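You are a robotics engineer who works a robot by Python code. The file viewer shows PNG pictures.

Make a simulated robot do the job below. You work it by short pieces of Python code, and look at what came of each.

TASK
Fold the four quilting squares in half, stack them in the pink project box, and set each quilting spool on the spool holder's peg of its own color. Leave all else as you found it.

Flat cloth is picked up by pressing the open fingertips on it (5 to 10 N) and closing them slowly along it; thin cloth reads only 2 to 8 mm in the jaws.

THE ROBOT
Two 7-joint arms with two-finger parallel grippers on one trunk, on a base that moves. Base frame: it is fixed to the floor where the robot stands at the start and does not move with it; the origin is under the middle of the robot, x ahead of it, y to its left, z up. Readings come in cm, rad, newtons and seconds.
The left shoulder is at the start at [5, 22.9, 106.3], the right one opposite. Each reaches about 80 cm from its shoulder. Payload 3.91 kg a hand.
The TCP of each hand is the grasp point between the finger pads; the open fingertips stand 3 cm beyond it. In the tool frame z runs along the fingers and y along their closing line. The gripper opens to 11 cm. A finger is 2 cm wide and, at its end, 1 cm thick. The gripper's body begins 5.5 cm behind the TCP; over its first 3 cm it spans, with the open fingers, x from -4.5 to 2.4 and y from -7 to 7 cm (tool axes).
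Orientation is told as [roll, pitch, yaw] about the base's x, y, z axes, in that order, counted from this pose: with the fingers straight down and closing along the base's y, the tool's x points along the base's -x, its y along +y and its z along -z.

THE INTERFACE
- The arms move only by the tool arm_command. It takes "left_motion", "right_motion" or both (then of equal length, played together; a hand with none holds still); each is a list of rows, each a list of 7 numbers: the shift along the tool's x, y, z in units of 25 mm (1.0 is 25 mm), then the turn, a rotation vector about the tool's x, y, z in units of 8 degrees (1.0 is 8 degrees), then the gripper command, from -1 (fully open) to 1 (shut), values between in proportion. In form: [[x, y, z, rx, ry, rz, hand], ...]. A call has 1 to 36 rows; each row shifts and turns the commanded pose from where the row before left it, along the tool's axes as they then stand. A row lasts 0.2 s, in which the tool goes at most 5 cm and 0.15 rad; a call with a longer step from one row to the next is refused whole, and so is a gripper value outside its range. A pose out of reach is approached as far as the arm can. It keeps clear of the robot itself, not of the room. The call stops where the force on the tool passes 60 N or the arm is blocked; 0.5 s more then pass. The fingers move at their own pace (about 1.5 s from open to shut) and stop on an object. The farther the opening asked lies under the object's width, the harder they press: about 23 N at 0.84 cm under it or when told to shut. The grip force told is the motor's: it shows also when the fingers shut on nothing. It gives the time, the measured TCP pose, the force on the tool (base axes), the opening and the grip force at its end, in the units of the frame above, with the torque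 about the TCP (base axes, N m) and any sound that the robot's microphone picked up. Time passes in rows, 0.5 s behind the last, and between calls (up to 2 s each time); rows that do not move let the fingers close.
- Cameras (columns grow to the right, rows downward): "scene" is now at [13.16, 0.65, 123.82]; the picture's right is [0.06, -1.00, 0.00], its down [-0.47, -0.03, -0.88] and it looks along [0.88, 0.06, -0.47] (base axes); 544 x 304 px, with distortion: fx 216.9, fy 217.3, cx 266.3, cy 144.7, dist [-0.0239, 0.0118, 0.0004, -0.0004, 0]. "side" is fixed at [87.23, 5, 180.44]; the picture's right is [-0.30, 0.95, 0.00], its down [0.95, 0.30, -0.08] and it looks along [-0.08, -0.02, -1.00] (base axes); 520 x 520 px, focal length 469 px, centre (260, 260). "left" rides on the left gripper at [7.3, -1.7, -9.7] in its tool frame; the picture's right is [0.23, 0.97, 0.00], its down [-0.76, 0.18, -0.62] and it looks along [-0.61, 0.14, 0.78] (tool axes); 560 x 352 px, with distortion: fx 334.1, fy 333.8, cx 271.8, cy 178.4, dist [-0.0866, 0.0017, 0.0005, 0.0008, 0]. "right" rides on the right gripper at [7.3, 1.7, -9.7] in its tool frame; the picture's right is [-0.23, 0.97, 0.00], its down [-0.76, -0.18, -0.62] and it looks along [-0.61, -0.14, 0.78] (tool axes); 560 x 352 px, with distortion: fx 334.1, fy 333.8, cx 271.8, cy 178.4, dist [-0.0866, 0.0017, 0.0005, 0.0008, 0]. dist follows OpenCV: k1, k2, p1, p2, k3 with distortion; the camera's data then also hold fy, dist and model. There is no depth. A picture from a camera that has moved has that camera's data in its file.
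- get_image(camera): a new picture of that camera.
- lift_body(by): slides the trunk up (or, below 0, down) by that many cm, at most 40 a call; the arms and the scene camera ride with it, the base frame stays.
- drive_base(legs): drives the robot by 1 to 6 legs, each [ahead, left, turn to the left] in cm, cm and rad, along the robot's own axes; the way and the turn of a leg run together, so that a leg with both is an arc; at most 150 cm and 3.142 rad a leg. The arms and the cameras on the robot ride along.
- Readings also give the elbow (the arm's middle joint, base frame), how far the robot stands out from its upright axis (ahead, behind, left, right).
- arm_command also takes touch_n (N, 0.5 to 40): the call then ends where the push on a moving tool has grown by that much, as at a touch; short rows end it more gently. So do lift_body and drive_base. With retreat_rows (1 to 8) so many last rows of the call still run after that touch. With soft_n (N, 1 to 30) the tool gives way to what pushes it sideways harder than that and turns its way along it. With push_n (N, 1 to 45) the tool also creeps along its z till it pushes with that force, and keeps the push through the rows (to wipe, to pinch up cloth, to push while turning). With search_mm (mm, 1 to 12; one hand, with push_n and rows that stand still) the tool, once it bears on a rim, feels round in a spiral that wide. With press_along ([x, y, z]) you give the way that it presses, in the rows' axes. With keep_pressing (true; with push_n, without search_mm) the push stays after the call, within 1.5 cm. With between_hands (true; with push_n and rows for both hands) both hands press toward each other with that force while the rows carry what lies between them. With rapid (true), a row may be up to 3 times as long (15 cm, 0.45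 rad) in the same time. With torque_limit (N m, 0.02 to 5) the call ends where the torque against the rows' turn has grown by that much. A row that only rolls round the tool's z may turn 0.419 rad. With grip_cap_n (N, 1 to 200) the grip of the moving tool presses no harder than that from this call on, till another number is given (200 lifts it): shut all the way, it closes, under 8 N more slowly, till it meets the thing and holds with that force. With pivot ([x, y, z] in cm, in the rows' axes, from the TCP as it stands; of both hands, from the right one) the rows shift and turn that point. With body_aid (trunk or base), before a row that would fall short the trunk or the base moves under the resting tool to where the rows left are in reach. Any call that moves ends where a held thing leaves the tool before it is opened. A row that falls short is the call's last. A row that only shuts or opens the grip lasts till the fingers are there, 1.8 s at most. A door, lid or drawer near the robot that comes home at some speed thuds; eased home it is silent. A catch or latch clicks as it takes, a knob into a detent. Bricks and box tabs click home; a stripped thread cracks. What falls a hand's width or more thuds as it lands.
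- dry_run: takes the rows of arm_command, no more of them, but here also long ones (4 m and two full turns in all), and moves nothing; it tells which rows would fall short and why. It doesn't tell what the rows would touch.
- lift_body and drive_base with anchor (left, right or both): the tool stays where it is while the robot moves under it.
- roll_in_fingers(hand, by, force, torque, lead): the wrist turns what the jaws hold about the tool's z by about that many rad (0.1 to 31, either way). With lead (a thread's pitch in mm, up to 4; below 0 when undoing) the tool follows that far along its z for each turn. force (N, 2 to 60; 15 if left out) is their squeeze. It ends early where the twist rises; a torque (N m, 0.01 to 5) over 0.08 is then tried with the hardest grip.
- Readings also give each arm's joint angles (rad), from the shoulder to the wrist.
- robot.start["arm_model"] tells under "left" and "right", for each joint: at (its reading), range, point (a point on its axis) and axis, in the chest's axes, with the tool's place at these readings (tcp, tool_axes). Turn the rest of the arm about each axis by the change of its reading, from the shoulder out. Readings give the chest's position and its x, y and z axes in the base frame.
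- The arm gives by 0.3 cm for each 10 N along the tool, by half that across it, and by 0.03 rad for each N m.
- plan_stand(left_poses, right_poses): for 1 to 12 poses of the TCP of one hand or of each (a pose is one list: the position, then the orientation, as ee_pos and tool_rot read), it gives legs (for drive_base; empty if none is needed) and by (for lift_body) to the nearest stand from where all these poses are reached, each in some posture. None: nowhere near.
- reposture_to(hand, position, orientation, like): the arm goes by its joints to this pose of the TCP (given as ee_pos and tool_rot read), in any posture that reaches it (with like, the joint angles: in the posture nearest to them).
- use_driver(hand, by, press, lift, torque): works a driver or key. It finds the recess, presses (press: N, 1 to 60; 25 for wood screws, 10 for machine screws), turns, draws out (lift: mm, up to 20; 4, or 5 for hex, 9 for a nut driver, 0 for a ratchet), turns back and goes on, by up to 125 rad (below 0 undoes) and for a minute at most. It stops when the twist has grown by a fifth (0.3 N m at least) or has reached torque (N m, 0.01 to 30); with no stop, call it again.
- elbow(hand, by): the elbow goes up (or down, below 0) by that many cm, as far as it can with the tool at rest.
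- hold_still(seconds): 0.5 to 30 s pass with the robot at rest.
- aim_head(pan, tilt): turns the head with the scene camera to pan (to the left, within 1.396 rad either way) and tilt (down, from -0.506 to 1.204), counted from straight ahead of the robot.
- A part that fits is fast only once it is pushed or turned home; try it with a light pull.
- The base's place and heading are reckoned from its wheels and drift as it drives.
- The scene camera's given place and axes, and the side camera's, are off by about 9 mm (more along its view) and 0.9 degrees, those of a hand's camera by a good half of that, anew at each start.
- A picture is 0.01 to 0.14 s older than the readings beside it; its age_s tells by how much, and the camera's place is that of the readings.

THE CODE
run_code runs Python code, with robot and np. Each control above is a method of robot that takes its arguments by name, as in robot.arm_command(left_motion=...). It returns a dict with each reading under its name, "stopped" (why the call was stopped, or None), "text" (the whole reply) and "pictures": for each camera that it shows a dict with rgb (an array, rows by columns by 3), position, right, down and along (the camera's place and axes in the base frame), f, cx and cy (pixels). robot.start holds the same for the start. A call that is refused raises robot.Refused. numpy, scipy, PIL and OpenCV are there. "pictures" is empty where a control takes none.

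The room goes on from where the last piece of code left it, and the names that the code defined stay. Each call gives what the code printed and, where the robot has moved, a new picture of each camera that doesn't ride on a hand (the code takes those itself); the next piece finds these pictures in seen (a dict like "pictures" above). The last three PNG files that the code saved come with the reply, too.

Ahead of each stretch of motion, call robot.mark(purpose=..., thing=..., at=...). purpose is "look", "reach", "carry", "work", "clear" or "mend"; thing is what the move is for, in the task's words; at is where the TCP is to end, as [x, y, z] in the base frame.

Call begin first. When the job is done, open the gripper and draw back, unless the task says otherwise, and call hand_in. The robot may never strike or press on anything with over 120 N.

Request:
begin()

```text
The code runs in /workdir/runs/start0.
time: 0.0
left_ee_pos: [38.37, 16.76, 94.29]
left_tool_rot: [-0.002, -0.003, 0.009]
left_contact_force: [0.0, 0.0, 0.0]
left_ft_torque: [0.0, 0.0, 0.0]
left_width: 10.99
left_grip_force: 0.1
left_joint angles: [1.873, 0.829, -1.681, 2.07, -1.34, 1.571, -1.902]
left_elbow: [26.49, 44.39, 112.7]
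right_ee_pos: [39.29, -13.62, 99.95]
right_tool_rot: [0.003, 0.003, 0.002]
right_contact_force: [0.0, 0.0, 0.0]
right_ft_torque: [0.0, 0.0, 0.0]
right_width: 10.99
right_grip_force: 0.0
right_joint angles: [1.803, 0.696, -1.428, 1.943, -1.288, 1.772, -1.855]
right_elbow: [29.3, -41.31, 112.31]
trunk travel left (down, up): [-28.3, 22.0]
robot x, y, heading: [-0.11, 0.33, -0.002]
stands out: [44.0, 30.0, 50.0, 48.0]
chest position: [-0.0, 0.01, 106.28]
chest axes: [[1.0, 0.0, 0.0], [0.0, 1.0, 0.0], [0.0, 0.0, 1.0]]
head pan, tilt: [0.063, 0.485]
at 0 s; pictures: scene, side
```

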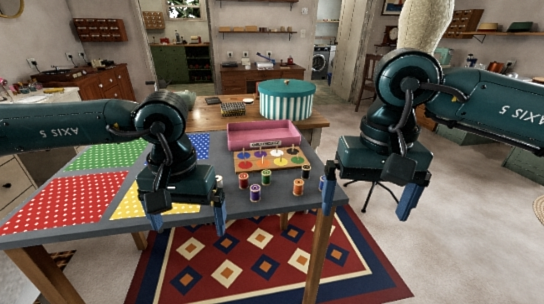

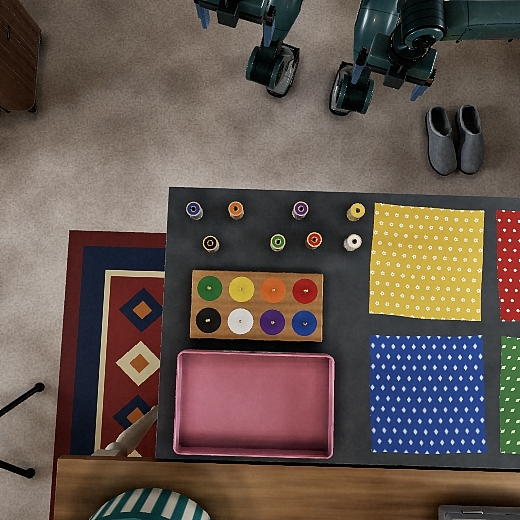

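```python
import numpy as np, cv2, os, json
from PIL import Image
s=robot.start
print(s.keys())
for k,v in s.items():
    if k not in('pictures','text'): print(k,v)
for k,p in s['pictures'].items():
    print(k,{a:b for a,b in p.items() if a!='rgb'})
def save(img,name,scale=1,box=None):
    im=Image.fromarray(np.asarray(img).astype(np.uint8))
    if box: im=im.crop(box)
    if scale!=1: im=im.resize((int(im.width*scale),int(im.height*scale)),Image.BICUBIC)
    im.save(name)
save(s['pictures']['side']['rgb'],'a.png',3,(150,170,520,480))
save(s['pictures']['scene']['rgb'],'b.png',4,(0,80,360,260))
print(os.getcwd(),os.listdir('.'))
```

```text
dict_keys(['stopped', 'text', 'time', 'left_ee_pos', 'left_tool_rot', 'left_contact_force', 'left_ft_torque', 'left_width', 'left_grip_force', 'left_joint angles', 'left_elbow', 'right_ee_pos', 'right_tool_rot', 'right_contact_force', 'right_ft_torque', 'right_width', 'right_grip_force', 'right_joint angles', 'right_elbow', 'trunk travel left (down, up)', 'robot x, y, heading', 'stands out', 'chest position', 'chest axes', 'head pan, tilt', 'pictures', 'arm_model'])
stopped None
time 0.0
left_ee_pos [38.37, 16.76, 94.29]
left_tool_rot [-0.002, -0.003, 0.009]
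left_contact_force [0.0, 0.0, 0.0]
left_ft_torque [0.0, 0.0, 0.0]
left_width 10.99
left_grip_force 0.1
left_joint angles [1.873, 0.829, -1.681, 2.07, -1.34, 1.571, -1.902]
left_elbow [26.49, 44.39, 112.7]
right_ee_pos [39.29, -13.62, 99.95]
right_tool_rot [0.003, 0.003, 0.002]
right_contact_force [0.0, 0.0, 0.0]
right_ft_torque [0.0, 0.0, 0.0]
right_width 10.99
right_grip_force 0.0
right_joint angles [1.803, 0.696, -1.428, 1.943, -1.288, 1.772, -1.855]
right_elbow [29.3, -41.31, 112.31]
trunk travel left (down, up) [-28.3, 22.0]
robot x, y, heading [-0.11, 0.33, -0.002]
stands out [44.0, 30.0, 50.0, 48.0]
chest position [-0.0, 0.01, 106.28]
chest axes [[1.0, 0.0, 0.0], [0.0, 1.0, 0.0], [0.0, 0.0, 1.0]]
head pan, tilt [0.063, 0.485]
arm_model {'left': {'at': [1.87291, 0.82886, -1.6811, 2.06979, -1.34059, 1.57132, -1.90276], 'range': [[-1.15192, 2.96706], [-0.40143, 2.56563], [-2.56563, 2.56563], [0.03491, 2.51327], [-2.86234, 2.86234], [-2.00713, 2.00713], [-3.00197, 3.00197]], 'point': [[5.0, 16.46, 0.0], [5.0, 22.9, 0.0], [11.0, 29.76, 1.87], [26.46, 44.41, 6.46], [31.51, 36.01, 6.95], [38.33, 16.78, 7.01], [38.34, 16.78, 1.51]], 'axis': [[0.0, -1.0, 0.0], [-0.2976, 0.0, 0.9547], [-0.6452, -0.7371, -0.2011], [0.2183, 0.0744, -0.973], [-0.3342, 0.9425, -0.0029], [0.9425, 0.3342, 0.0024], [-0.0031, 0.0014, 1.0]], 'slides': [False, False, False, False, False, False, False], 'tcp': [38.38, 16.76, -11.99], 'tool_axes': [[-1.0, -0.0088, -0.0031], [-0.0088, 1.0, -0.0014], [0.0031, -0.0014, -1.0]]}, 'right': {'at': [1.80362, 0.69621, -1.42716, 1.94185, -1.28823, 1.77116, -1.85494], 'range': [[-1.15192, 2.96706], [-0.40143, 2.56563], [-2.56563, 2.56563], [0.03491, 2.51327], [-2.86234, 2.86234], [-2.00713, 2.00713], [-3.00197, 3.00197]], 'point': [[5.0, -16.46, 0.0], [5.0, -22.9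, 0.0], [11.94, -28.86, 1.65], [29.31, -41.26, 6.06], [33.76, -32.88, 8.54], [39.35, -13.7, 12.66], [39.33, -13.67, 7.16]], 'axis': [[0.0, -1.0, 0.0], [0.2307, 0.0, -0.973], [0.7466, -0.6413, 0.1771], [-0.3177, -0.1099, 0.9418], [0.274, 0.9403, 0.2021], [-0.9603, 0.2788, 0.0047], [-0.0036, 0.0044, -1.0]], 'slides': [False, False, False, False, False, False, False], 'tcp': [39.28, -13.61, -6.34], 'tool_axes': [[-1.0, -0.0015, 0.0036], [-0.0015, 1.0, 0.0044], [-0.0036, 0.0044, -1.0]]}}
scene {'position': array([ 13.16,   0.65, 123.82]), 'right': array([ 0.0632, -0.998 ,  0.    ]), 'down': array([-0.4662, -0.0295, -0.8842]), 'along': array([ 0.8824,  0.0559, -0.4671]), 'f': 216.9, 'cx': 266.3, 'cy': 144.7, 'fy': 217.3, 'dist': array([-0.0239,  0.0118,  0.0004, -0.0004,  0.    ]), 'model': 'radial', 'age_s': 0.046}
right {'position': array([ 32.13, -11.92, 109.74]), 'right': array([0.2249, 0.9744, 0.004 ]), 'down': array([ 0.765 , -0.1791,  0.6187]), 'along': array([ 0.6035, -0.1361, -0.7856]), 'f': 334.1, 'cx': 271.8, 'cy': 178.4, 'fy': 333.8, 'dist': array([-0.0866,  0.0017,  0.0005,  0.0008,  0.    ]), 'model': 'radial', 'age_s': 0.025}
left {'position': array([ 30.99,  14.89, 103.93]), 'right': array([-0.2368,  0.9716, -0.0011]), 'down': array([0.7584, 0.1855, 0.6248]), 'along': array([ 0.6072,  0.1472, -0.7808]), 'f': 334.1, 'cx': 271.8, 'cy': 178.4, 'fy': 333.8, 'dist': array([-0.0866,  0.0017,  0.0005,  0.0008,  0.    ]), 'model': 'radial', 'age_s': 0.019}
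side {'position': array([ 87.23,   5.  , 180.44]), 'right': array([-0.2972,  0.9548,  0.    ]), 'down': array([ 0.9515,  0.2961, -0.0831]), 'along': array([-0.0793, -0.0247, -0.9965]), 'f': 469.2, 'cx': 260.0, 'cy': 260.0, 'age_s': 0.062}
/workdir/runs/start0 ['now.json', '.link', '.new', 'a.png', '.mark', '.shown', 'printed.txt', 'pics', 'b.png']
at 0 s; pictures: a.png, b.png
```

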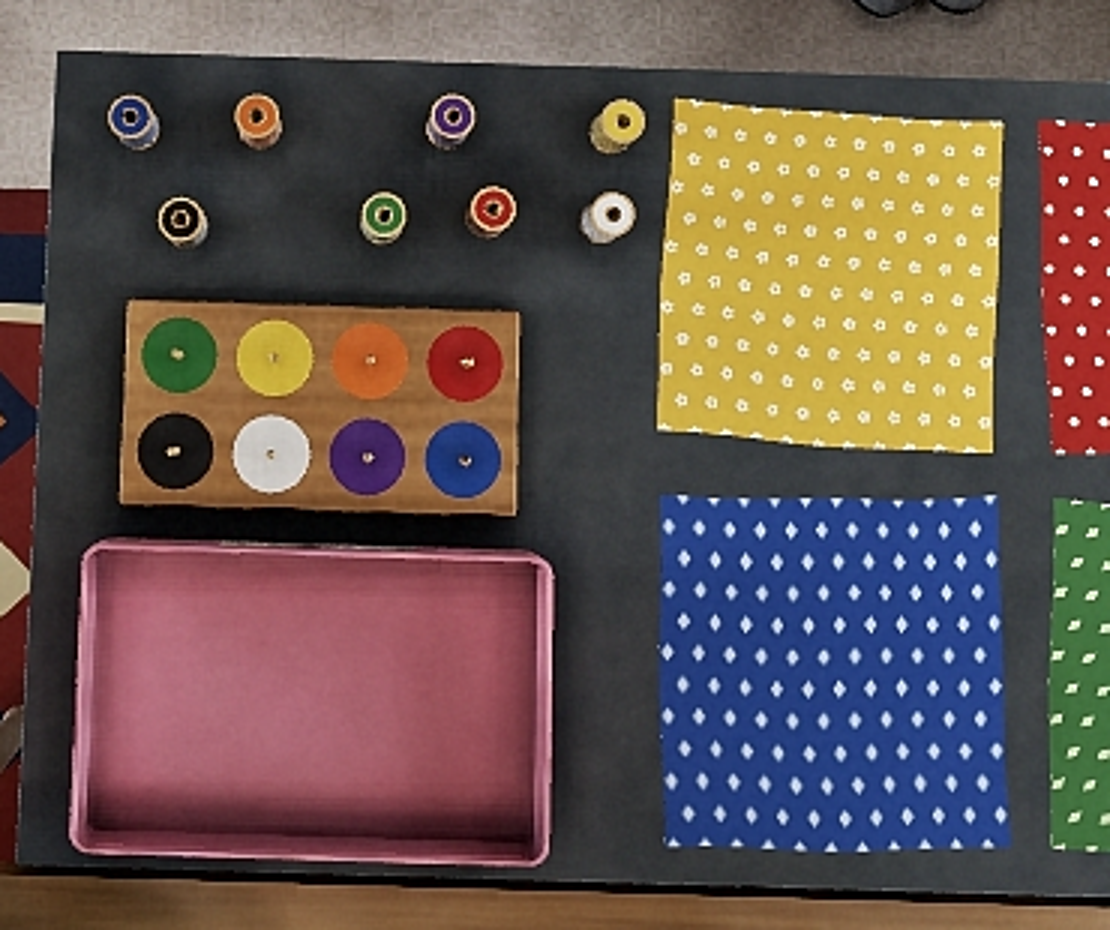

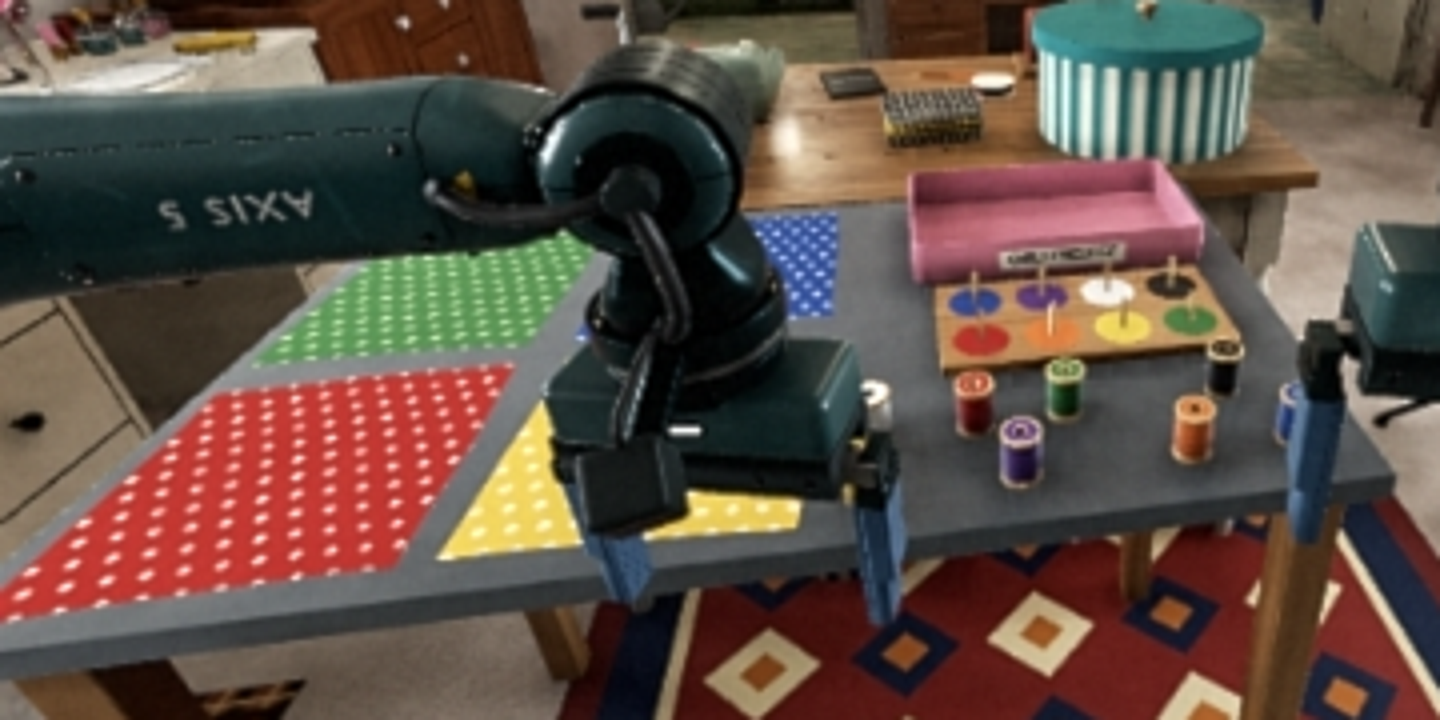

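```python
P0=s['pictures']
save(P0['left']['rgb'],'a.png',2.5)
save(P0['right']['rgb'],'b.png',2.5)
def ray(p,u,v):
    fx=p['f'];fy=p.get('fy',fx)
    if 'dist' in p and p['dist'] is not None:
        K=np.array([[fx,0,p['cx']],[0,fy,p['cy']],[0,0,1.]])
        x,y=cv2.undistortPoints(np.array([[[u,v]]],float),K,np.array(p['dist'],float))[0,0]
    else: x,y=(u-p['cx'])/fx,(v-p['cy'])/fy
    d=np.array(p['along'])+x*np.array(p['right'])+y*np.array(p['down'])
    return np.array(p['position'],float),d/np.linalg.norm(d)
def onz(p,u,v,z):
    o,d=ray(p,u,v); return o+d*(z-o[2])/d[2]
def proj(p,X):
    X=np.atleast_2d(np.array(X,float))-np.array(p['position'])
    c=np.stack([X@np.array(p['right']),X@np.array(p['down']),X@np.array(p['along'])],1)
    x=c[:,0]/c[:,2];y=c[:,1]/c[:,2]
    if 'dist' in p and p['dist'] is not None:
        k1,k2,p1,p2,k3=p['dist'];r2=x*x+y*y;f=1+k1*r2+k2*r2**2+k3*r2**3
        x,y=x*f+2*p1*x*y+p2*(r2+2*x*x),y*f+p1*(r2+2*y*y)+2*p2*x*y
    return np.stack([p['f']*x+p['cx'],p.get('fy',p['f'])*y+p['cy']],1)
def tri(obs):
    A=np.zeros((3,3));b=np.zeros(3)
    for p,u,v in obs:
        o,d=ray(p,u,v);M=np.eye(3)-np.outer(d,d);A+=M;b+=M@o
    X=np.linalg.solve(A,b)
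    return X,[float(np.linalg.norm(np.cross(X-ray(p,u,v)[0],ray(p,u,v)[1]))) for p,u,v in obs]
sd=P0['side'];sc=P0['scene']
for n,a,b in [('tablecorner',(58,52),(1393,472)),('yellow nr',(675,99),(800,527)),('yellow nl',(1003,122),(439,558)),('red nr',(1038,121),(393,566)),('blue fr',(664,848),(838,212)),('blue nr',(661,495),(834,316)),('red peg',(465,363),(981,340)),('green',(178,355),(1190,320))]:
    print(n,tri([(sd,150+a[0]/3-.33,170+a[1]/3-.33),(sc,b[0]/4-.375,80+b[1]/4-.375)]))
```

```text
tablecorner (array([ 69.10817875, -22.41910776,  75.54641197]), [0.12175234094339836, 0.12175234094340269])
yellow nr (array([59.00686256, 23.19340571, 76.70257806]), [0.05508708854149558, 0.05508708854149776])
yellow nl (array([53.59806667, 46.82369805, 77.53959345]), [0.17576796628376504, 0.17576796628375616])
red nr (array([52.69823069, 49.36917308, 77.54495963]), [0.27137657129196757, 0.27137657129193565])
blue fr (array([111.23848127,  36.52189746,  77.93290234]), [0.5519780944816568, 0.5519780944816663])
blue nr (array([87.57167566, 29.76133196, 77.20692465]), [0.41579057815850917, 0.41579057815851284])
red peg (array([82.62139628, 13.52050608, 78.13211442]), [0.21652036141586878, 0.21652036141586395])
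green (array([88.2233823 , -6.70712538, 77.68227383]), [0.33594134171377843, 0.33594134171378004])
at 0 s; pictures: a.png, b.png
```

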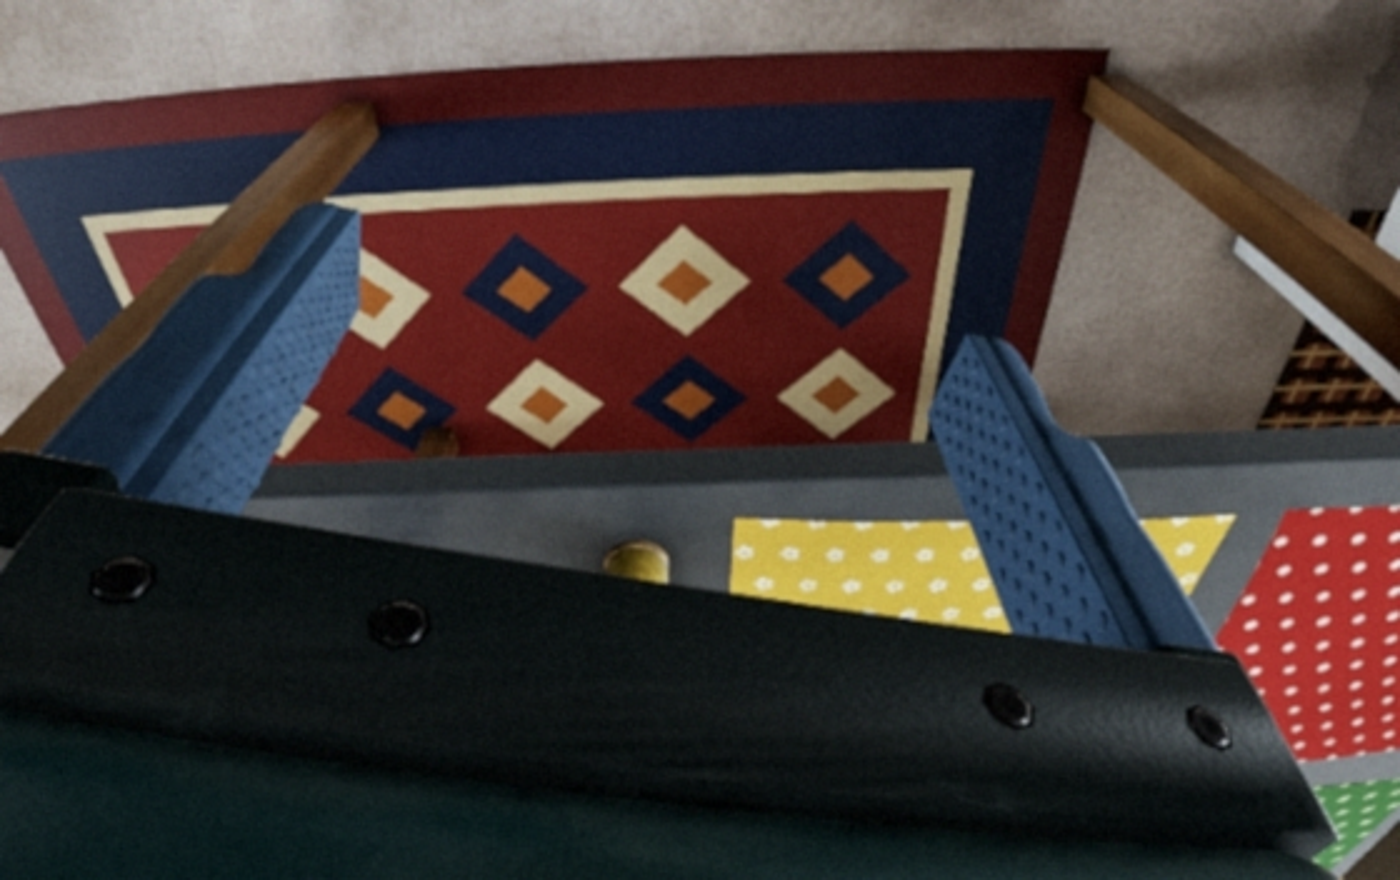

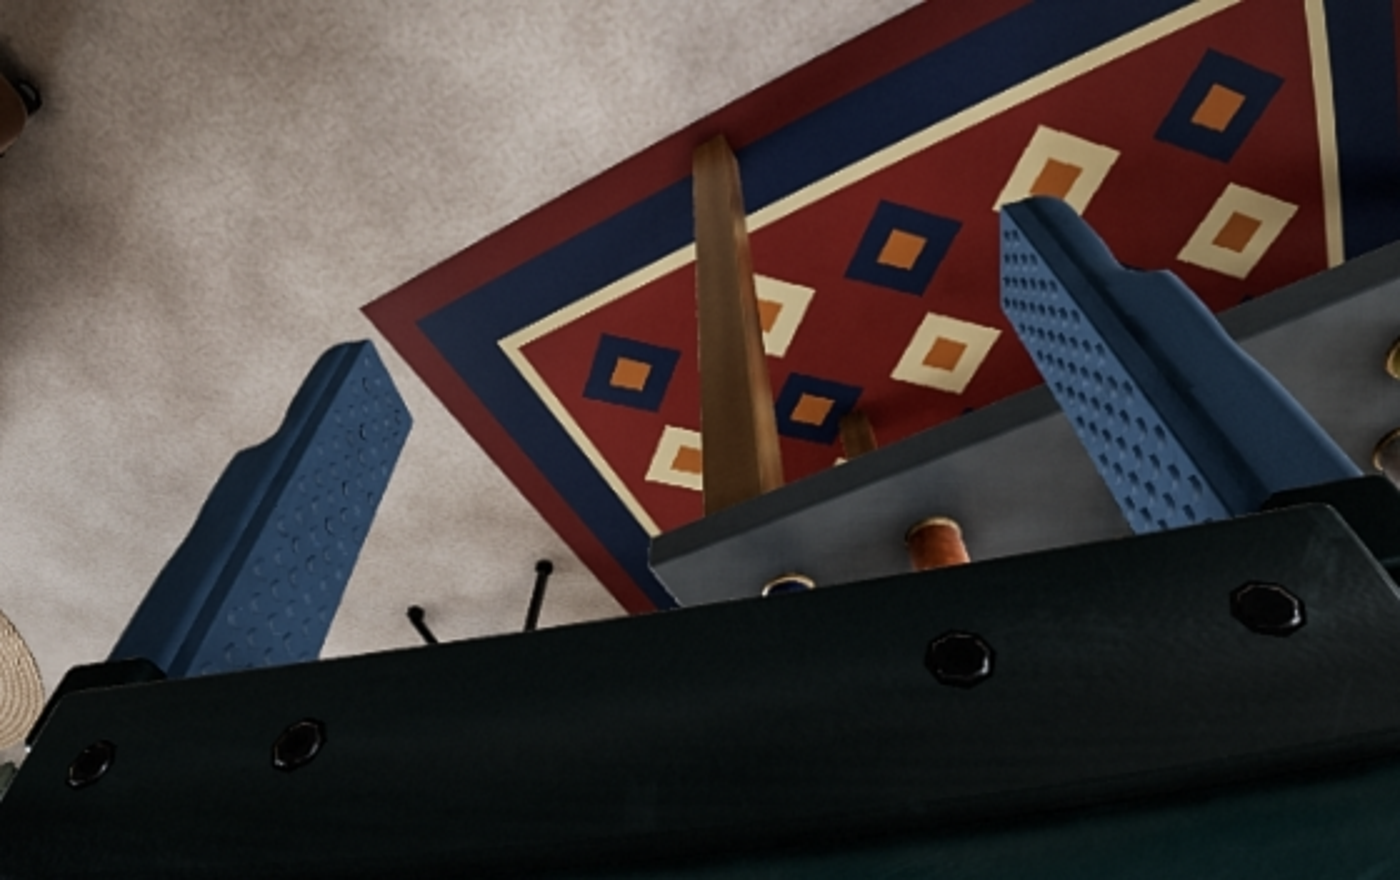

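```python
np.set_printoptions(precision=2,suppress=True,linewidth=160)
L0=P0['left'];R0=P0['right']
def S(a): return (150+a[0]/3-.33,170+a[1]/3-.33)
def H(a): return (a[0]/2.5-.3,a[1]/2.5-.3)
def C(b): return (b[0]/4-.375,80+b[1]/4-.375)
print('yel nr',tri([(sd,*S((675,99))),(sc,*C((800,527))),(L0,*H((735,518)))]))
print('yel nl',tri([(sd,*S((1003,122))),(sc,*C((439,558))),(L0,*H((1236,514)))]))
print('red nr',tri([(sd,*S((1038,121))),(sc,*C((393,566))),(L0,*H((1285,509)))]))
print('corner',tri([(sd,*S((58,52))),(sc,*C((1393,472))),(R0,*H((648,568)))]))
for z in(76,77):
  print(z,[onz(sd,*S(a),z) for a in [(58,52),(1108,80),(18,863),(1108,895)]])
print('slippers',[onz(sd,u,v,2) for u,v in[(428,108),(480,106),(428,175),(484,172)]])
print('legs',onz(L0,*H((360,115)),0),onz(R0,*H((715,140)),0),onz(L0,*H((1100,90)),0))
print('table left', onz(sc,*C((0,625)),76.5),onz(sc,*C((0,575)),76.5),onz(sc,*C((360,258)),76.5))
print('red',[onz(sc,*C(a),76.5) for a in[(393,566),(514,364),(216,394),(-20,622)]])
print('green',[onz(sc,*C(a),76.5) for a in[(250,367),(520,345),(378,258)]])
save(sd['rgb'],'a.png',2)
save(sc['rgb'],'b.png',2.5)
```

```text
yel nr (array([58.56, 23.65, 75.31]), [0.275298110480816, 1.2983061263973803, 1.3626091346252183])
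yel nl (array([52.71, 47.6 , 75.99]), [0.5182576085681729, 1.6949284016309243, 1.9387835181929354])
red nr (array([51.81, 50.13, 75.98]), [0.5576036622650297, 1.691313015633404, 1.9144781454792505])
corner (array([ 68.9 , -22.44,  74.7 ]), [0.11224365778587095, 0.816785628846754, 0.891023694056325])
76 [array([ 69.21, -22.18,  76.  ]), array([47.75, 53.99, 76.  ]), array([126.41,  -6.39,  76.  ]), array([105.27,  69.04,  76.  ])]
77 [array([ 69.38, -21.92,  77.  ]), array([48.12, 53.53, 77.  ]), array([126.04,  -6.28,  77.  ]), array([105.09,  68.43,  77.  ])]
slippers [array([-3.68, 45.72,  2.  ]), array([-10.52,  64.98,   2.  ]), array([22.12, 52.91,  2.  ]), array([14.53, 73.33,  2.  ])]
legs [ 70.12 -16.47   0.  ] [ 67.58 -15.     0.  ] [45.24 71.07  0.  ]
table left [47.44 72.59 76.5 ] [51.25 77.39 76.5 ] [97.9  89.99 76.5 ]
red [array([53.59, 50.82, 76.5 ]), array([78.04, 57.83, 76.5 ]), array([71.69, 82.13, 76.5 ]), array([47.6 , 74.14, 76.5 ])]
green [array([75.91, 82.88, 76.5 ]), array([81.23, 59.3 , 76.5 ]), array([98.03, 87.83, 76.5 ])]
at 0 s; pictures: a.png, b.png
```

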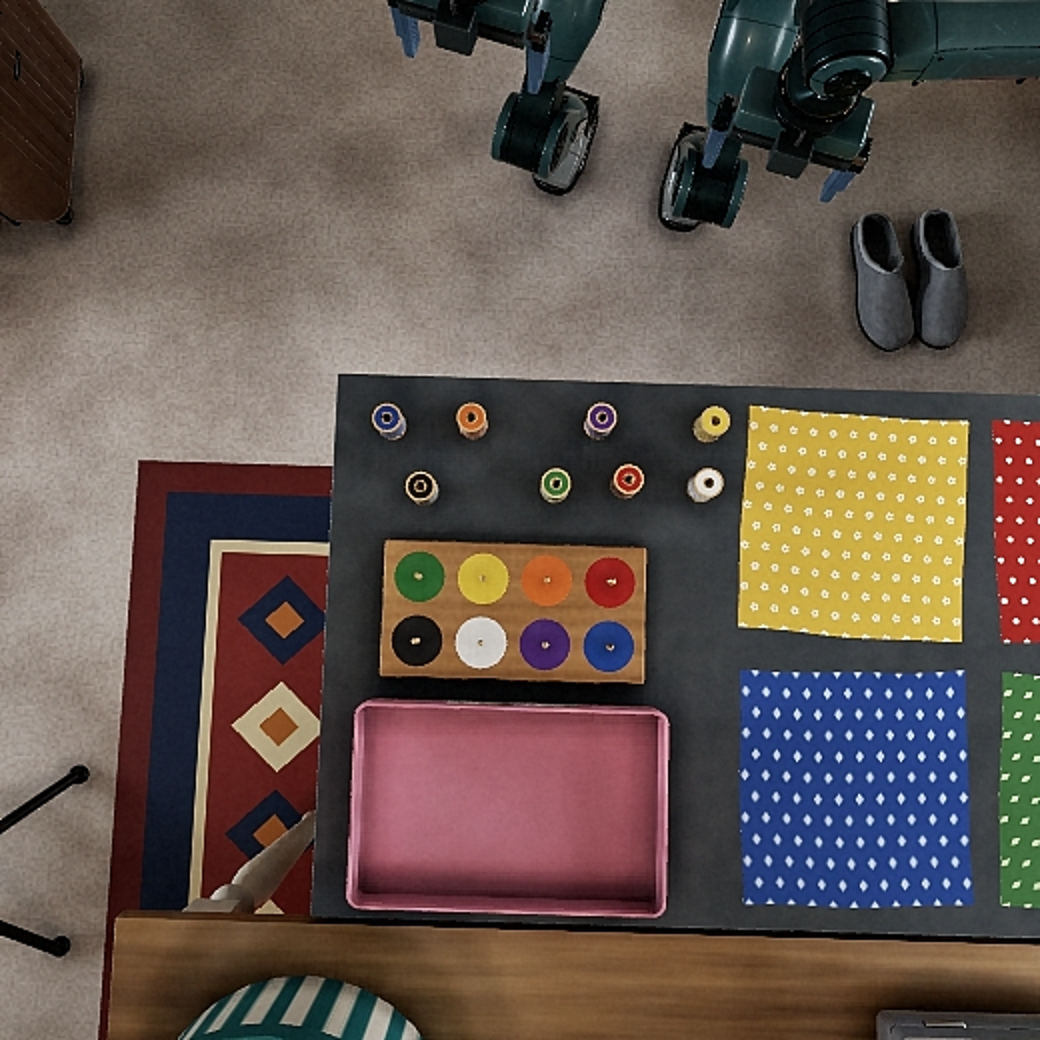

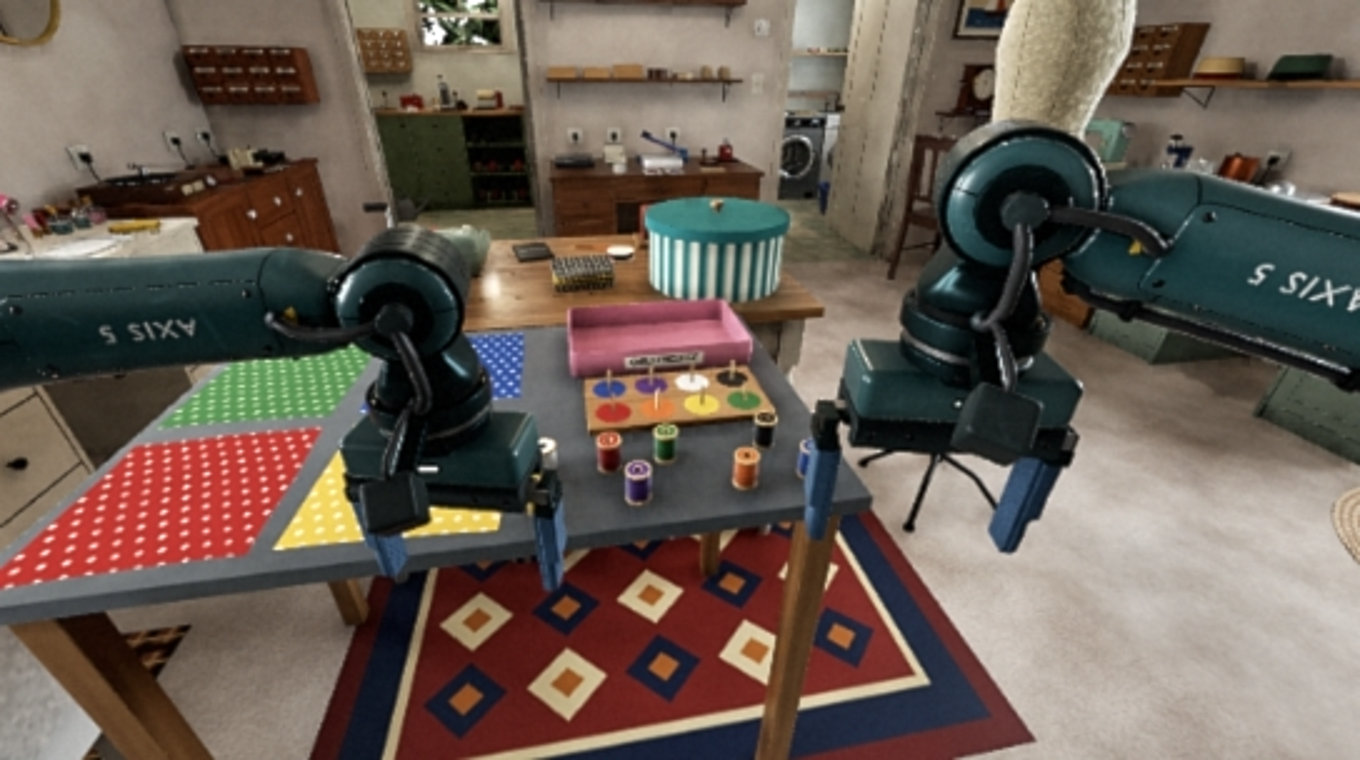

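```python
from scipy.spatial.transform import Rotation as Rot
TH=0.274; O=np.array([69.0,-22.2]); ZT=76.0
U=np.array([np.cos(TH),np.sin(TH)]);V=np.array([-np.sin(TH),np.cos(TH)])
def T2B(u,v,z): p=O+u*U+v*V; return np.array([p[0],p[1],z])
def B2T(p): d=np.array(p[:2])-O; return np.array([d@U,d@V,p[2] if len(p)>2 else 0])
for n,px,z in [('wheelR tip',(556,193),8),('wheelR out',(493,150),14),('wheelL tip',(680,230),8),('wheelL out',(746,190),14),('R in',(598,110),8),('L in',(660,190),8),('body L',(708,60),30),('body R',(603,20),30)]:
    print(n,onz(sd,px[0]/2,px[1]/2,z))
print('slip',[B2T(onz(sd,u,v,2)) for u,v in[(426,108),(480,106),(428,175),(484,172)]])
print('legs',B2T(onz(L0,*H((360,115)),0)),B2T(onz(R0,*H((715,140)),0)),B2T(onz(L0,*H((1100,90)),0)))
for n,pts,z in [('yellow',[(675,99),(1003,122),(993,453),(657,430)],ZT),('blue',[(661,495),(998,495),(1012,848),(664,848)],ZT),('red',[(1038,121),(1052,455)],ZT),('green',[(1053,498),(1050,850)],ZT),('box rim',[(83,538),(555,551),(550,867),(68,853)],ZT+6),('holder',[(128,299),(520,312),(517,515),(120,502)],ZT+1.5),('spools',[(130,116),(256,116),(452,116),(624,121),(180,219),(383,215),(492,209),(613,214)],ZT+4.5)]:
    print(n,[B2T(onz(sd,*S(a),z))[:2] for a in pts])
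print('red',[B2T(onz(sc,*C(a),77.5))[:2] for a in[(393,566),(514,364),(216,394),(-20,622)]])
print('green',[B2T(onz(sc,*C(a),77.5))[:2] for a in[(250,367),(520,345),(378,258)]])
def pose(u,v,z,yaw=0,r=0,p=0): return list(T2B(u,v,z))+[r,p,TH+yaw]
for n,(u,v) in dict(yellow=(15,58),blue=(44,58),red=(15,85),green=(44,85),box=(42,20)).items():
    try:
        r=robot.plan_stand(left_poses=[pose(u,v+10,79,np.pi/2)],right_poses=[pose(u,v-10,79,-np.pi/2)])
        print(n,r if r is None else {k:r[k] for k in r if k!='pictures'})
    except Exception as e: print(n,e)
```

```text
wheelR tip [ 11.97 -11.26   8.  ]
wheelR out [ 10.22 -24.17  14.  ]
wheelL tip [11.91 13.28  8.  ]
wheelL out [ 3.69 22.4  14.  ]
R in [-6.11 -8.42  8.  ]
L in [5.54 7.43 8.  ]
body L [-8.04  8.37 30.  ]
body R [ -9.55 -10.49  30.  ]
slip [array([-51.57,  84.27,   2.  ]), array([-52.96, 105.45,   2.  ]), array([-24.8,  85. ,   2. ]), array([-26.59, 106.7 ,   2.  ])]
legs [2.63 5.22 0.  ] [0.58 7.32 0.  ] [ 2.37 96.21  0.  ]
yellow [array([ 2.51, 46.52]), array([ 3.58, 71.16]), array([28.3 , 70.13]), array([27.31, 45.37])]
blue [array([32.05, 45.71]), array([31.36, 70.46]), array([56.52, 71.17]), array([57.21, 46.13])]
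red [array([ 3.43, 73.79]), array([28.33, 74.47])]
green [array([31.46, 74.5 ]), array([56.58, 73.91])]
box rim [array([35.69,  4.41]), array([35.67, 37.02]), array([56.82, 36.99]), array([56.81,  4.29])]
holder [array([18.8,  6.2]), array([18.96, 34.93]), array([33.67, 34.95]), array([33.53,  6.21])]
spools [array([5.81, 6.26]), array([ 5.55, 15.32]), array([ 5.16, 29.41]), array([ 5.18, 41.78]), array([13.16, 10.13]), array([12.47, 24.63]), array([11.82, 32.41]), array([11.94, 41.06])]
red [array([ 3.81, 73.68]), array([28.71, 73.81]), array([29.16, 98.39]), array([ 4.34, 97.24])]
green [array([33.34, 97.98]), array([32.11, 74.34]), array([55.5 , 96.78])]
yellow {'stopped': None, 'text': 'legs: [[30.0, 22.5, 0.0]]\nby: 0.0', 'legs': [[30.0, 22.5, 0.0]], 'by': 0.0}
blue {'stopped': None, 'text': 'legs: [[37.5, 30.0, 0.0], [0.0, 0.0, 0.262]]\nby: -10.0', 'legs': [[37.5, 30.0, 0.0], [0.0, 0.0, 0.262]], 'by': -10.0}
red {'stopped': None, 'text': 'legs: [[37.5, 30.0, 0.0], [0.0, 0.0, 0.262]]\nby: 0.0', 'legs': [[37.5, 30.0, 0.0], [0.0, 0.0, 0.262]], 'by': 0.0}
green {'stopped': None, 'text': 'legs: None\nby: None', 'legs': None, 'by': None}
box {'stopped': None, 'text': 'legs: [[105.0, -37.5, 0.0], [0.0, 0.0, 1.047]]\nby: 0.0', 'legs': [[105.0, -37.5, 0.0], [0.0, 0.0, 1.047]], 'by': 0.0}
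at 0 s; pictures: scene, side
```

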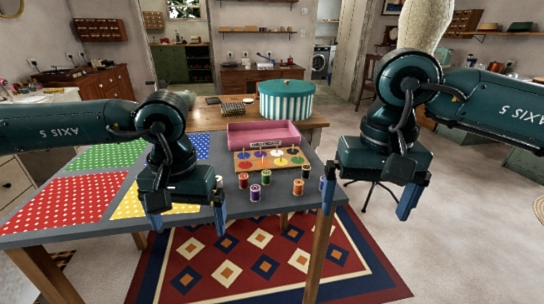

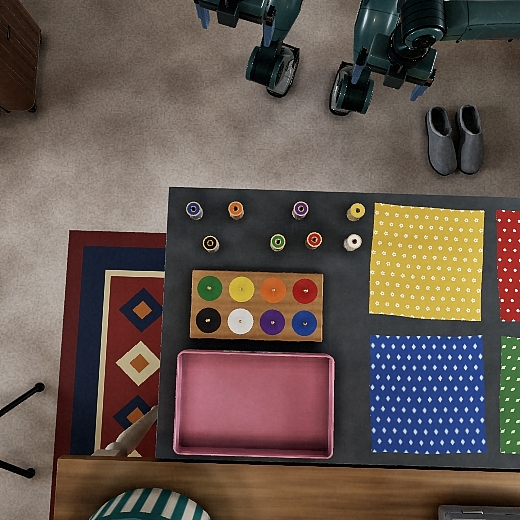

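```python
from scipy.optimize import least_squares
AM=s['arm_model']
RD=np.diag([-1.,1,-1])
def rpy2R(r): return Rot.from_euler('xyz',r).as_matrix()@RD
def R2rpy(R): return Rot.from_matrix(R@RD.T).as_euler('xyz')
def fk(h,q,full=False):
    m=AM[h];R=np.eye(3);t=np.zeros(3);pts=[]
    for i in range(7):
        a=np.array(m['axis'][i]);a=a/np.linalg.norm(a);p=np.array(m['point'][i])
        pts.append(R@p+t)
        Ri=Rot.from_rotvec(a*(q[i]-m['at'][i])).as_matrix()
        t=R@(p-Ri@p)+t;R=R@Ri
    P=R@np.array(m['tcp'])+t;Rt=R@np.array(m['tool_axes']).T
    return (P,Rt,pts) if full else (P,Rt)
def ik(h,P,R,q0=None,w=0.05):
    m=AM[h];lo,hi=np.array(m['range']).T
    q0=np.clip(np.array(m['at'] if q0 is None else q0),lo+.021,hi-.021)
    def f(q):
        p,r=fk(h,q);return np.r_[p-P,30*Rot.from_matrix(r@R.T).as_rotvec(),w*(q-q0)]
    o=least_squares(f,q0,bounds=(lo+.02,hi-.02));return o.x,np.linalg.norm(o.fun[:6])
for h in('left','right'):
    q=np.array(AM[h]['at']);best=0
    for q4 in (0.035,0.2,0.3,0.4,0.5,0.7):
        q[3]=q4;pts=fk(h,q,True)[2];print(h,q4,np.linalg.norm(pts[5]-pts[1]))
def stand(r):
    if r['legs'] is None: return None
    x=np.zeros(2);a=0
    for l in r['legs']:
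        x=x+Rot.from_euler('z',a).as_matrix()[:2,:2]@np.array(l[:2]);a+=l[2]
    return B2T(x)[:2],round(a-TH,2),r['by']
for u,v in [(30,85),(36,85),(40,85),(44,80),(44,75),(44,70),(48,58),(52,58),(56,58),(44,40),(44,30),(44,25),(40,20),(36,20),(30,20)]:
    r=robot.plan_stand(left_poses=[pose(u,v+10,79,np.pi/2)],right_poses=[pose(u,v-10,79,-np.pi/2)])
    print(u,v,stand(r))
```

```text
left 0.035 61.06985956225988
left 0.2 61.10408594767607
left 0.3 60.92248659138446
left 0.4 60.588653001399514
left 0.5 60.103420258046974
left 0.7 58.683988376595295
right 0.035 61.05570015988056
right 0.2 61.089986474336825
right 0.3 60.908471170266125
right 0.4 60.574757425542366
right 0.5 60.089680033534556
right 0.7 58.670663814191705
30 85 None
36 85 None
40 85 None
44 80 None
44 75 None
44 70 None
48 58 None
52 58 None
56 58 None
44 40 (array([-15.07,  35.09]), -0.01, -10.0)
44 30 (array([-15.07,  35.09]), -0.01, -10.0)
44 25 (array([ 21.27, -29.66]), 0.77, -10.0)
40 20 (array([ 30.52, -24.47]), 0.77, 0.0)
36 20 (array([-15.07,  35.09]), -0.01, -10.0)
30 20 (array([-15.07,  35.09]), -0.01, 0.0)
at 0 s; pictures: scene, side
```

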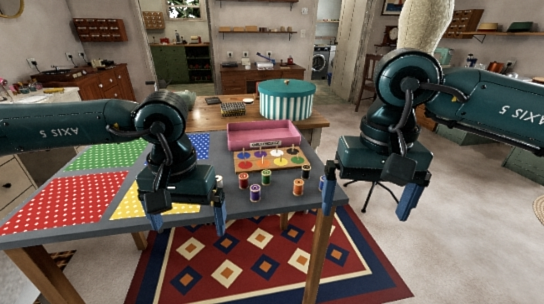

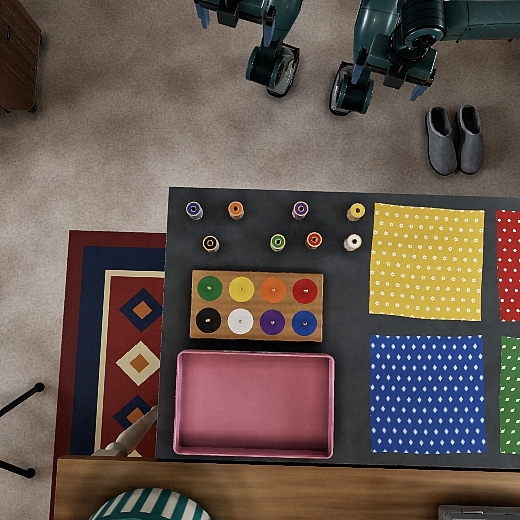

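```python
save(sd['rgb'],'a.png',5,(180,0,460,150))
print(s['text'])
print([m for m in dir(robot) if not m.startswith('_')])
```

```text
time: 0.0
left_ee_pos: [38.37, 16.76, 94.29]
left_tool_rot: [-0.002, -0.003, 0.009]
left_contact_force: [0.0, 0.0, 0.0]
left_ft_torque: [0.0, 0.0, 0.0]
left_width: 10.99
left_grip_force: 0.1
left_joint angles: [1.873, 0.829, -1.681, 2.07, -1.34, 1.571, -1.902]
left_elbow: [26.49, 44.39, 112.7]
right_ee_pos: [39.29, -13.62, 99.95]
right_tool_rot: [0.003, 0.003, 0.002]
right_contact_force: [0.0, 0.0, 0.0]
right_ft_torque: [0.0, 0.0, 0.0]
right_width: 10.99
right_grip_force: 0.0
right_joint angles: [1.803, 0.696, -1.428, 1.943, -1.288, 1.772, -1.855]
right_elbow: [29.3, -41.31, 112.31]
trunk travel left (down, up): [-28.3, 22.0]
robot x, y, heading: [-0.11, 0.33, -0.002]
stands out: [44.0, 30.0, 50.0, 48.0]
chest position: [-0.0, 0.01, 106.28]
chest axes: [[1.0, 0.0, 0.0], [0.0, 1.0, 0.0], [0.0, 0.0, 1.0]]
head pan, tilt: [0.063, 0.485]
['Refused', 'start']
at 0 s; pictures: a.png
```

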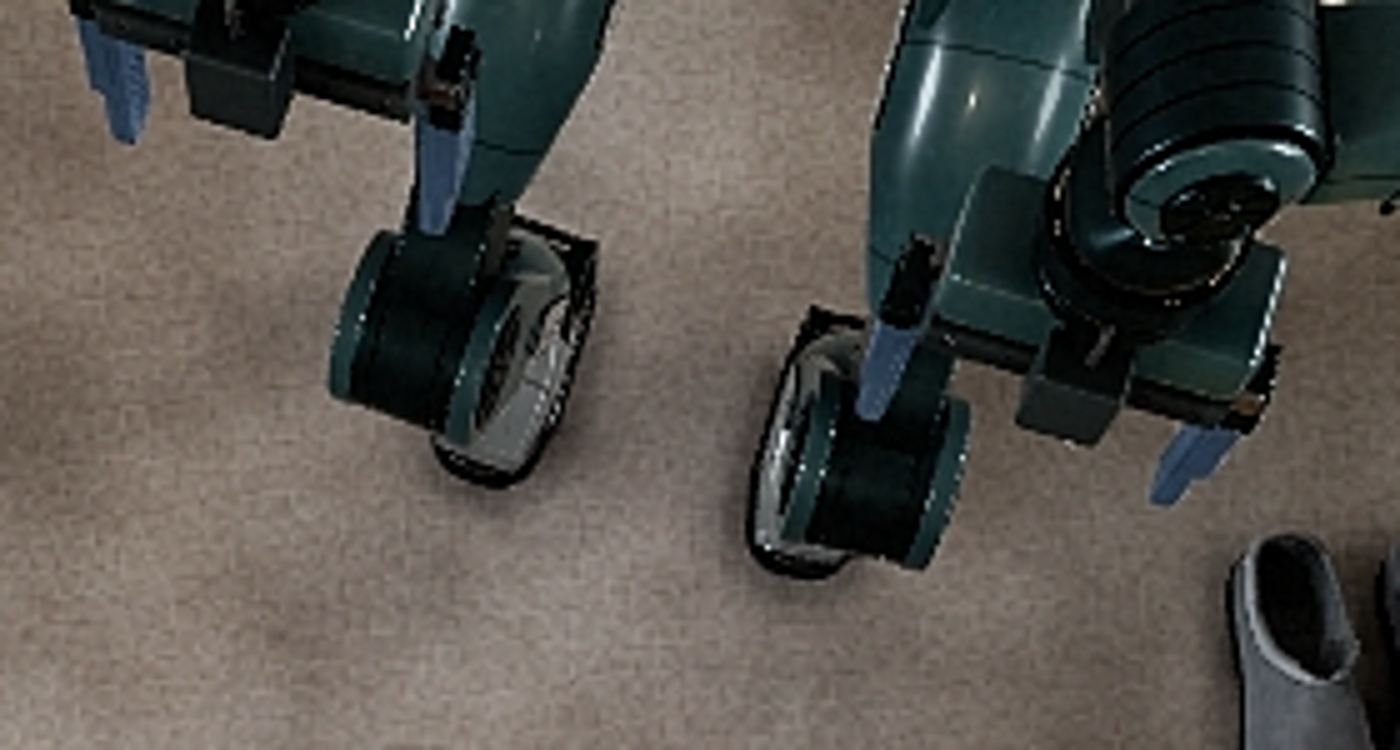

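```python
for n,a,b in [('box nr rim',(86,541),(1203,222)),('box nl rim',(552,553),(914,247)),('box fl rim',(547,864),(909,175)),('box fr rim',(71,851),(1158,161)),('red top',(492,209),(974,382)),('purple top',(452,116),(1022,431)),('orange top',(256,116),(1195,407)),('green top',(383,215),(1065,368)),('holder nl',(520,312),(941,368)),('holder nr',(128,299),(1243,339))]:
    X,e=tri([(sd,*S(a)),(sc,*C(b))]);print(n,B2T(X),np.round(e,2))
def Rz(a): return Rot.from_euler('z',a).as_matrix()
def Ry(a): return Rot.from_euler('y',a).as_matrix()
def Rx(a): return Rot.from_euler('x',a).as_matrix()
def clothR(h,lean,tilt=0,yaw=0,th=None):
    # closing line along table u, camera inboard, wrist leaning outboard; tilt: fingers point away from robot
    sg=1 if h=='left' else -1
    return Rz((TH if th is None else th)+yaw)@Ry(-tilt)@Rx(-sg*lean)@Rz(sg*np.pi/2)@RD
def chk(h,tip,R,st,q0=None,zc=106.28):
    P=np.array(tip)-3*R[:,2];c=T2B(st[0],st[1],zc);A=Rz(TH+st[2])
    q,e=ik(h,A.T@(P-c),A.T@R,q0);pts=fk(h,q,True)[2]
    return q,round(e,2),round(np.linalg.norm(pts[5]-pts[1]),1),round(pts[3][2]+zc,1)
d=np.radians
print(clothR('left',d(12),d(20),th=0))
for n,st,(u,v,z),ln,tl in [('yellow',(-16,34,0),(15.4,58.3,76),(12,12),0),('box start',(-16,34,0),(53,20.7,88),(12,12),30),('box end',(-16,34,0),(42.5,20.7,77),(12,12),5),('red',(-16,60,0),(16,86,76),(12,12),0),('blue',(-16,58,0),(44.3,58.3,76),(12,12),0),('green',(-15,62,.15),(44,86,76),(5,22),0)]:
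    for h,sg,l in(('left',1,ln[0]),('right',-1,ln[1])):
        print(n,h,*chk(h,T2B(u,v+sg*9.2,z),clothR(h,d(l),d(tl)),st))
```

```text
box nr rim [35.73  4.12 81.97] [0.52 0.52]
box nl rim [35.72 36.27 82.34] [0.48 0.48]
box fl rim [56.44 36.   82.24] [0.74 0.74]
box fr rim [56.64  3.36 81.25] [1.03 1.03]
red top [11.9  32.31 81.12] [0.03 0.03]
purple top [ 5.21 29.37 80.76] [0.01 0.01]
orange top [ 5.53 15.23 80.55] [0.1 0.1]
green top [12.5  24.51 80.98] [0.1 0.1]
holder nl [18.98 34.75 78.06] [0.11 0.11]
holder nr [18.65  5.77 77.43] [0.44 0.44]
[[-0.07 -0.94  0.33]
 [-0.98  0.   -0.21]
 [ 0.2  -0.34 -0.92]]
yellow left [ 1.62  1.56 -1.94  2.18 -1.58  1.19 -0.98] 0.0 31.7 105.7
yellow right [ 1.21 -0.05 -1.54  1.69 -1.95  1.45  0.15] 0.0 43.5 95.5
box start left [ 1.64 -0.01 -1.73  0.8  -1.65  1.   -0.75] 0.0 57.8 108.2
box start right [ 1.53  0.64 -1.48  1.15 -1.69  1.06 -1.11] 0.0 53.4 105.3
box end left [ 1.51  0.02 -1.76  0.89 -1.42  1.17 -0.74] 0.0 56.8 103.9
box end right [ 1.42  0.68 -1.58  1.21 -1.5   1.26 -1.07] 0.0 52.4 102.5
red left [ 1.62  1.58 -1.93  2.13 -1.55  1.2  -1.05] 0.0 33.0 105.7
red right [ 1.24 -0.1  -1.55  1.61 -1.93  1.43  0.13] 0.0 45.2 96.2
blue left [ 1.49  0.28 -1.75  0.9  -1.32  1.25 -1.  ] 0.0 56.7 103.5
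blue right [ 1.42  0.27 -1.59  0.89 -1.47  1.31 -0.98] 0.0 56.8 101.8
green left [ 1.48  0.35 -1.76  0.63 -1.36  1.37 -1.47] 0.0 59.3 103.4
green right [ 1.39 -0.03 -1.56  0.67 -1.43  1.16 -0.79] 0.0 58.9 100.6
at 0 s; pictures: none, as the robot has not moved
```

```python
last=s
def show(r,keys=None):
    for k in (keys or ['stopped','time','left_ee_pos','left_tool_rot','left_contact_force','left_width','right_ee_pos','right_tool_rot','right_contact_force','right_width','robot x, y, heading','chest position']):
        if k in r: print(k,r[k])
def leg_to(u,v,hd):
    x,y,a=last['robot x, y, heading'];t=T2B(u,v,0);da=TH+hd-a
    dd=(Rz(-a)@np.array([t[0]-x,t[1]-y,0]))
    dd=Rz(-da/2)@dd/(np.sinc(da/2/np.pi))
    return [float(dd[0]),float(dd[1]),float(da)]
lg=leg_to(-17,34,0);print(lg)
robot.mark(purpose='reach',thing='yellow quilting square',at=list(map(float,T2B(15.4,67.5,79))))
last=robot.drive_base(legs=[lg]);print(last['text'])
last=robot.aim_head(pan=0.2,tilt=1.0)
print(B2T(last['robot x, y, heading'][:2]))
```

```text
[44.04136177000902, -0.3548972255779048, 0.276]
time: 2.9
left_ee_pos: [75.45, 31.28, 94.26]
left_tool_rot: [-0.002, -0.003, 0.271]
left_contact_force: [0.1, -0.1, 0.0]
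left_ft_torque: [0.01, 0.02, 0.01]
left_width: 10.99
left_grip_force: 0.0
left_joint angles: [1.873, 0.829, -1.681, 2.07, -1.34, 1.571, -1.902]
left_elbow: [56.79, 54.89, 112.7]
right_ee_pos: [84.13, 2.17, 99.94]
right_tool_rot: [0.004, 0.003, 0.264]
right_contact_force: [0.3, 0.2, 0.1]
right_ft_torque: [-0.03, 0.03, 0.0]
right_width: 10.99
right_grip_force: 0.1
right_joint angles: [1.803, 0.696, -1.428, 1.943, -1.288, 1.772, -1.855]
right_elbow: [81.6, -27.1, 112.31]
trunk travel left (down, up): [-28.3, 22.0]
robot x, y, heading: [42.34, 5.21, 0.261]
stands out: [44.0, 30.0, 50.0, 48.0]
chest position: [42.69, 5.2, 106.28]
chest axes: [[0.966, 0.2584, -0.0003], [-0.2584, 0.966, 0.0], [0.0003, 0.0001, 1.0]]
head pan, tilt: [0.063, 0.487]
[-18.21  33.6    0.  ]
at 4 s; pictures: scene, side
```

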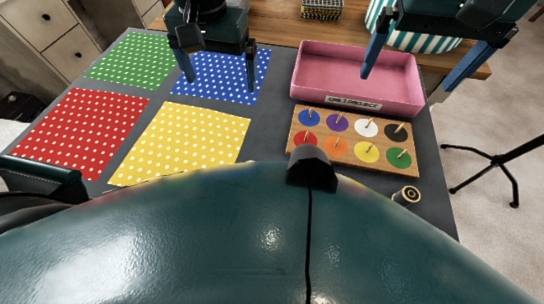

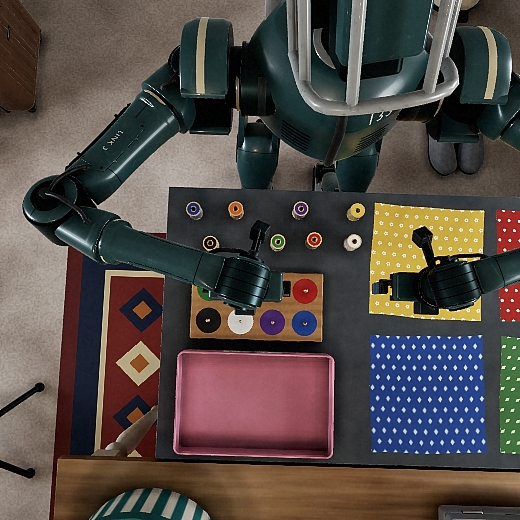

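```python
def pic(c):
    r=robot.get_image(camera=c); return r['pictures'][c]
P1={c:pic(c) for c in('left','right','scene','side')}
save(P1['left']['rgb'],'a.png',2.5);save(P1['right']['rgb'],'b.png',2.5);save(P1['scene']['rgb'],'c.png',3,(0,0,480,240))
for z in(85,95,105): print(B2T(onz(P1['side'],331,165,z)))
print({k:v for k,v in P1['scene'].items() if k!='rgb'})
print(proj(P1['side'],[last['left_ee_pos'],last['right_ee_pos']]))
```

```text
[-3.24 35.22 85.  ]
[-0.29 33.75 95.  ]
[  2.66  32.29 105.  ]
{'position': array([ 52.4 ,   9.36, 119.12]), 'right': array([ 0.45, -0.9 ,  0.  ]), 'down': array([-0.75, -0.37, -0.54]), 'along': array([ 0.48,  0.24, -0.84]), 'f': 216.9, 'cx': 266.3, 'cy': 144.7, 'fy': 217.3, 'dist': array([-0.02,  0.01,  0.  , -0.  ,  0.  ]), 'model': 'radial', 'age_s': 0.041}
[[415.75 280.5 ]
 [249.63 277.09]]
at 4 s; pictures: a.png, b.png, c.png
```

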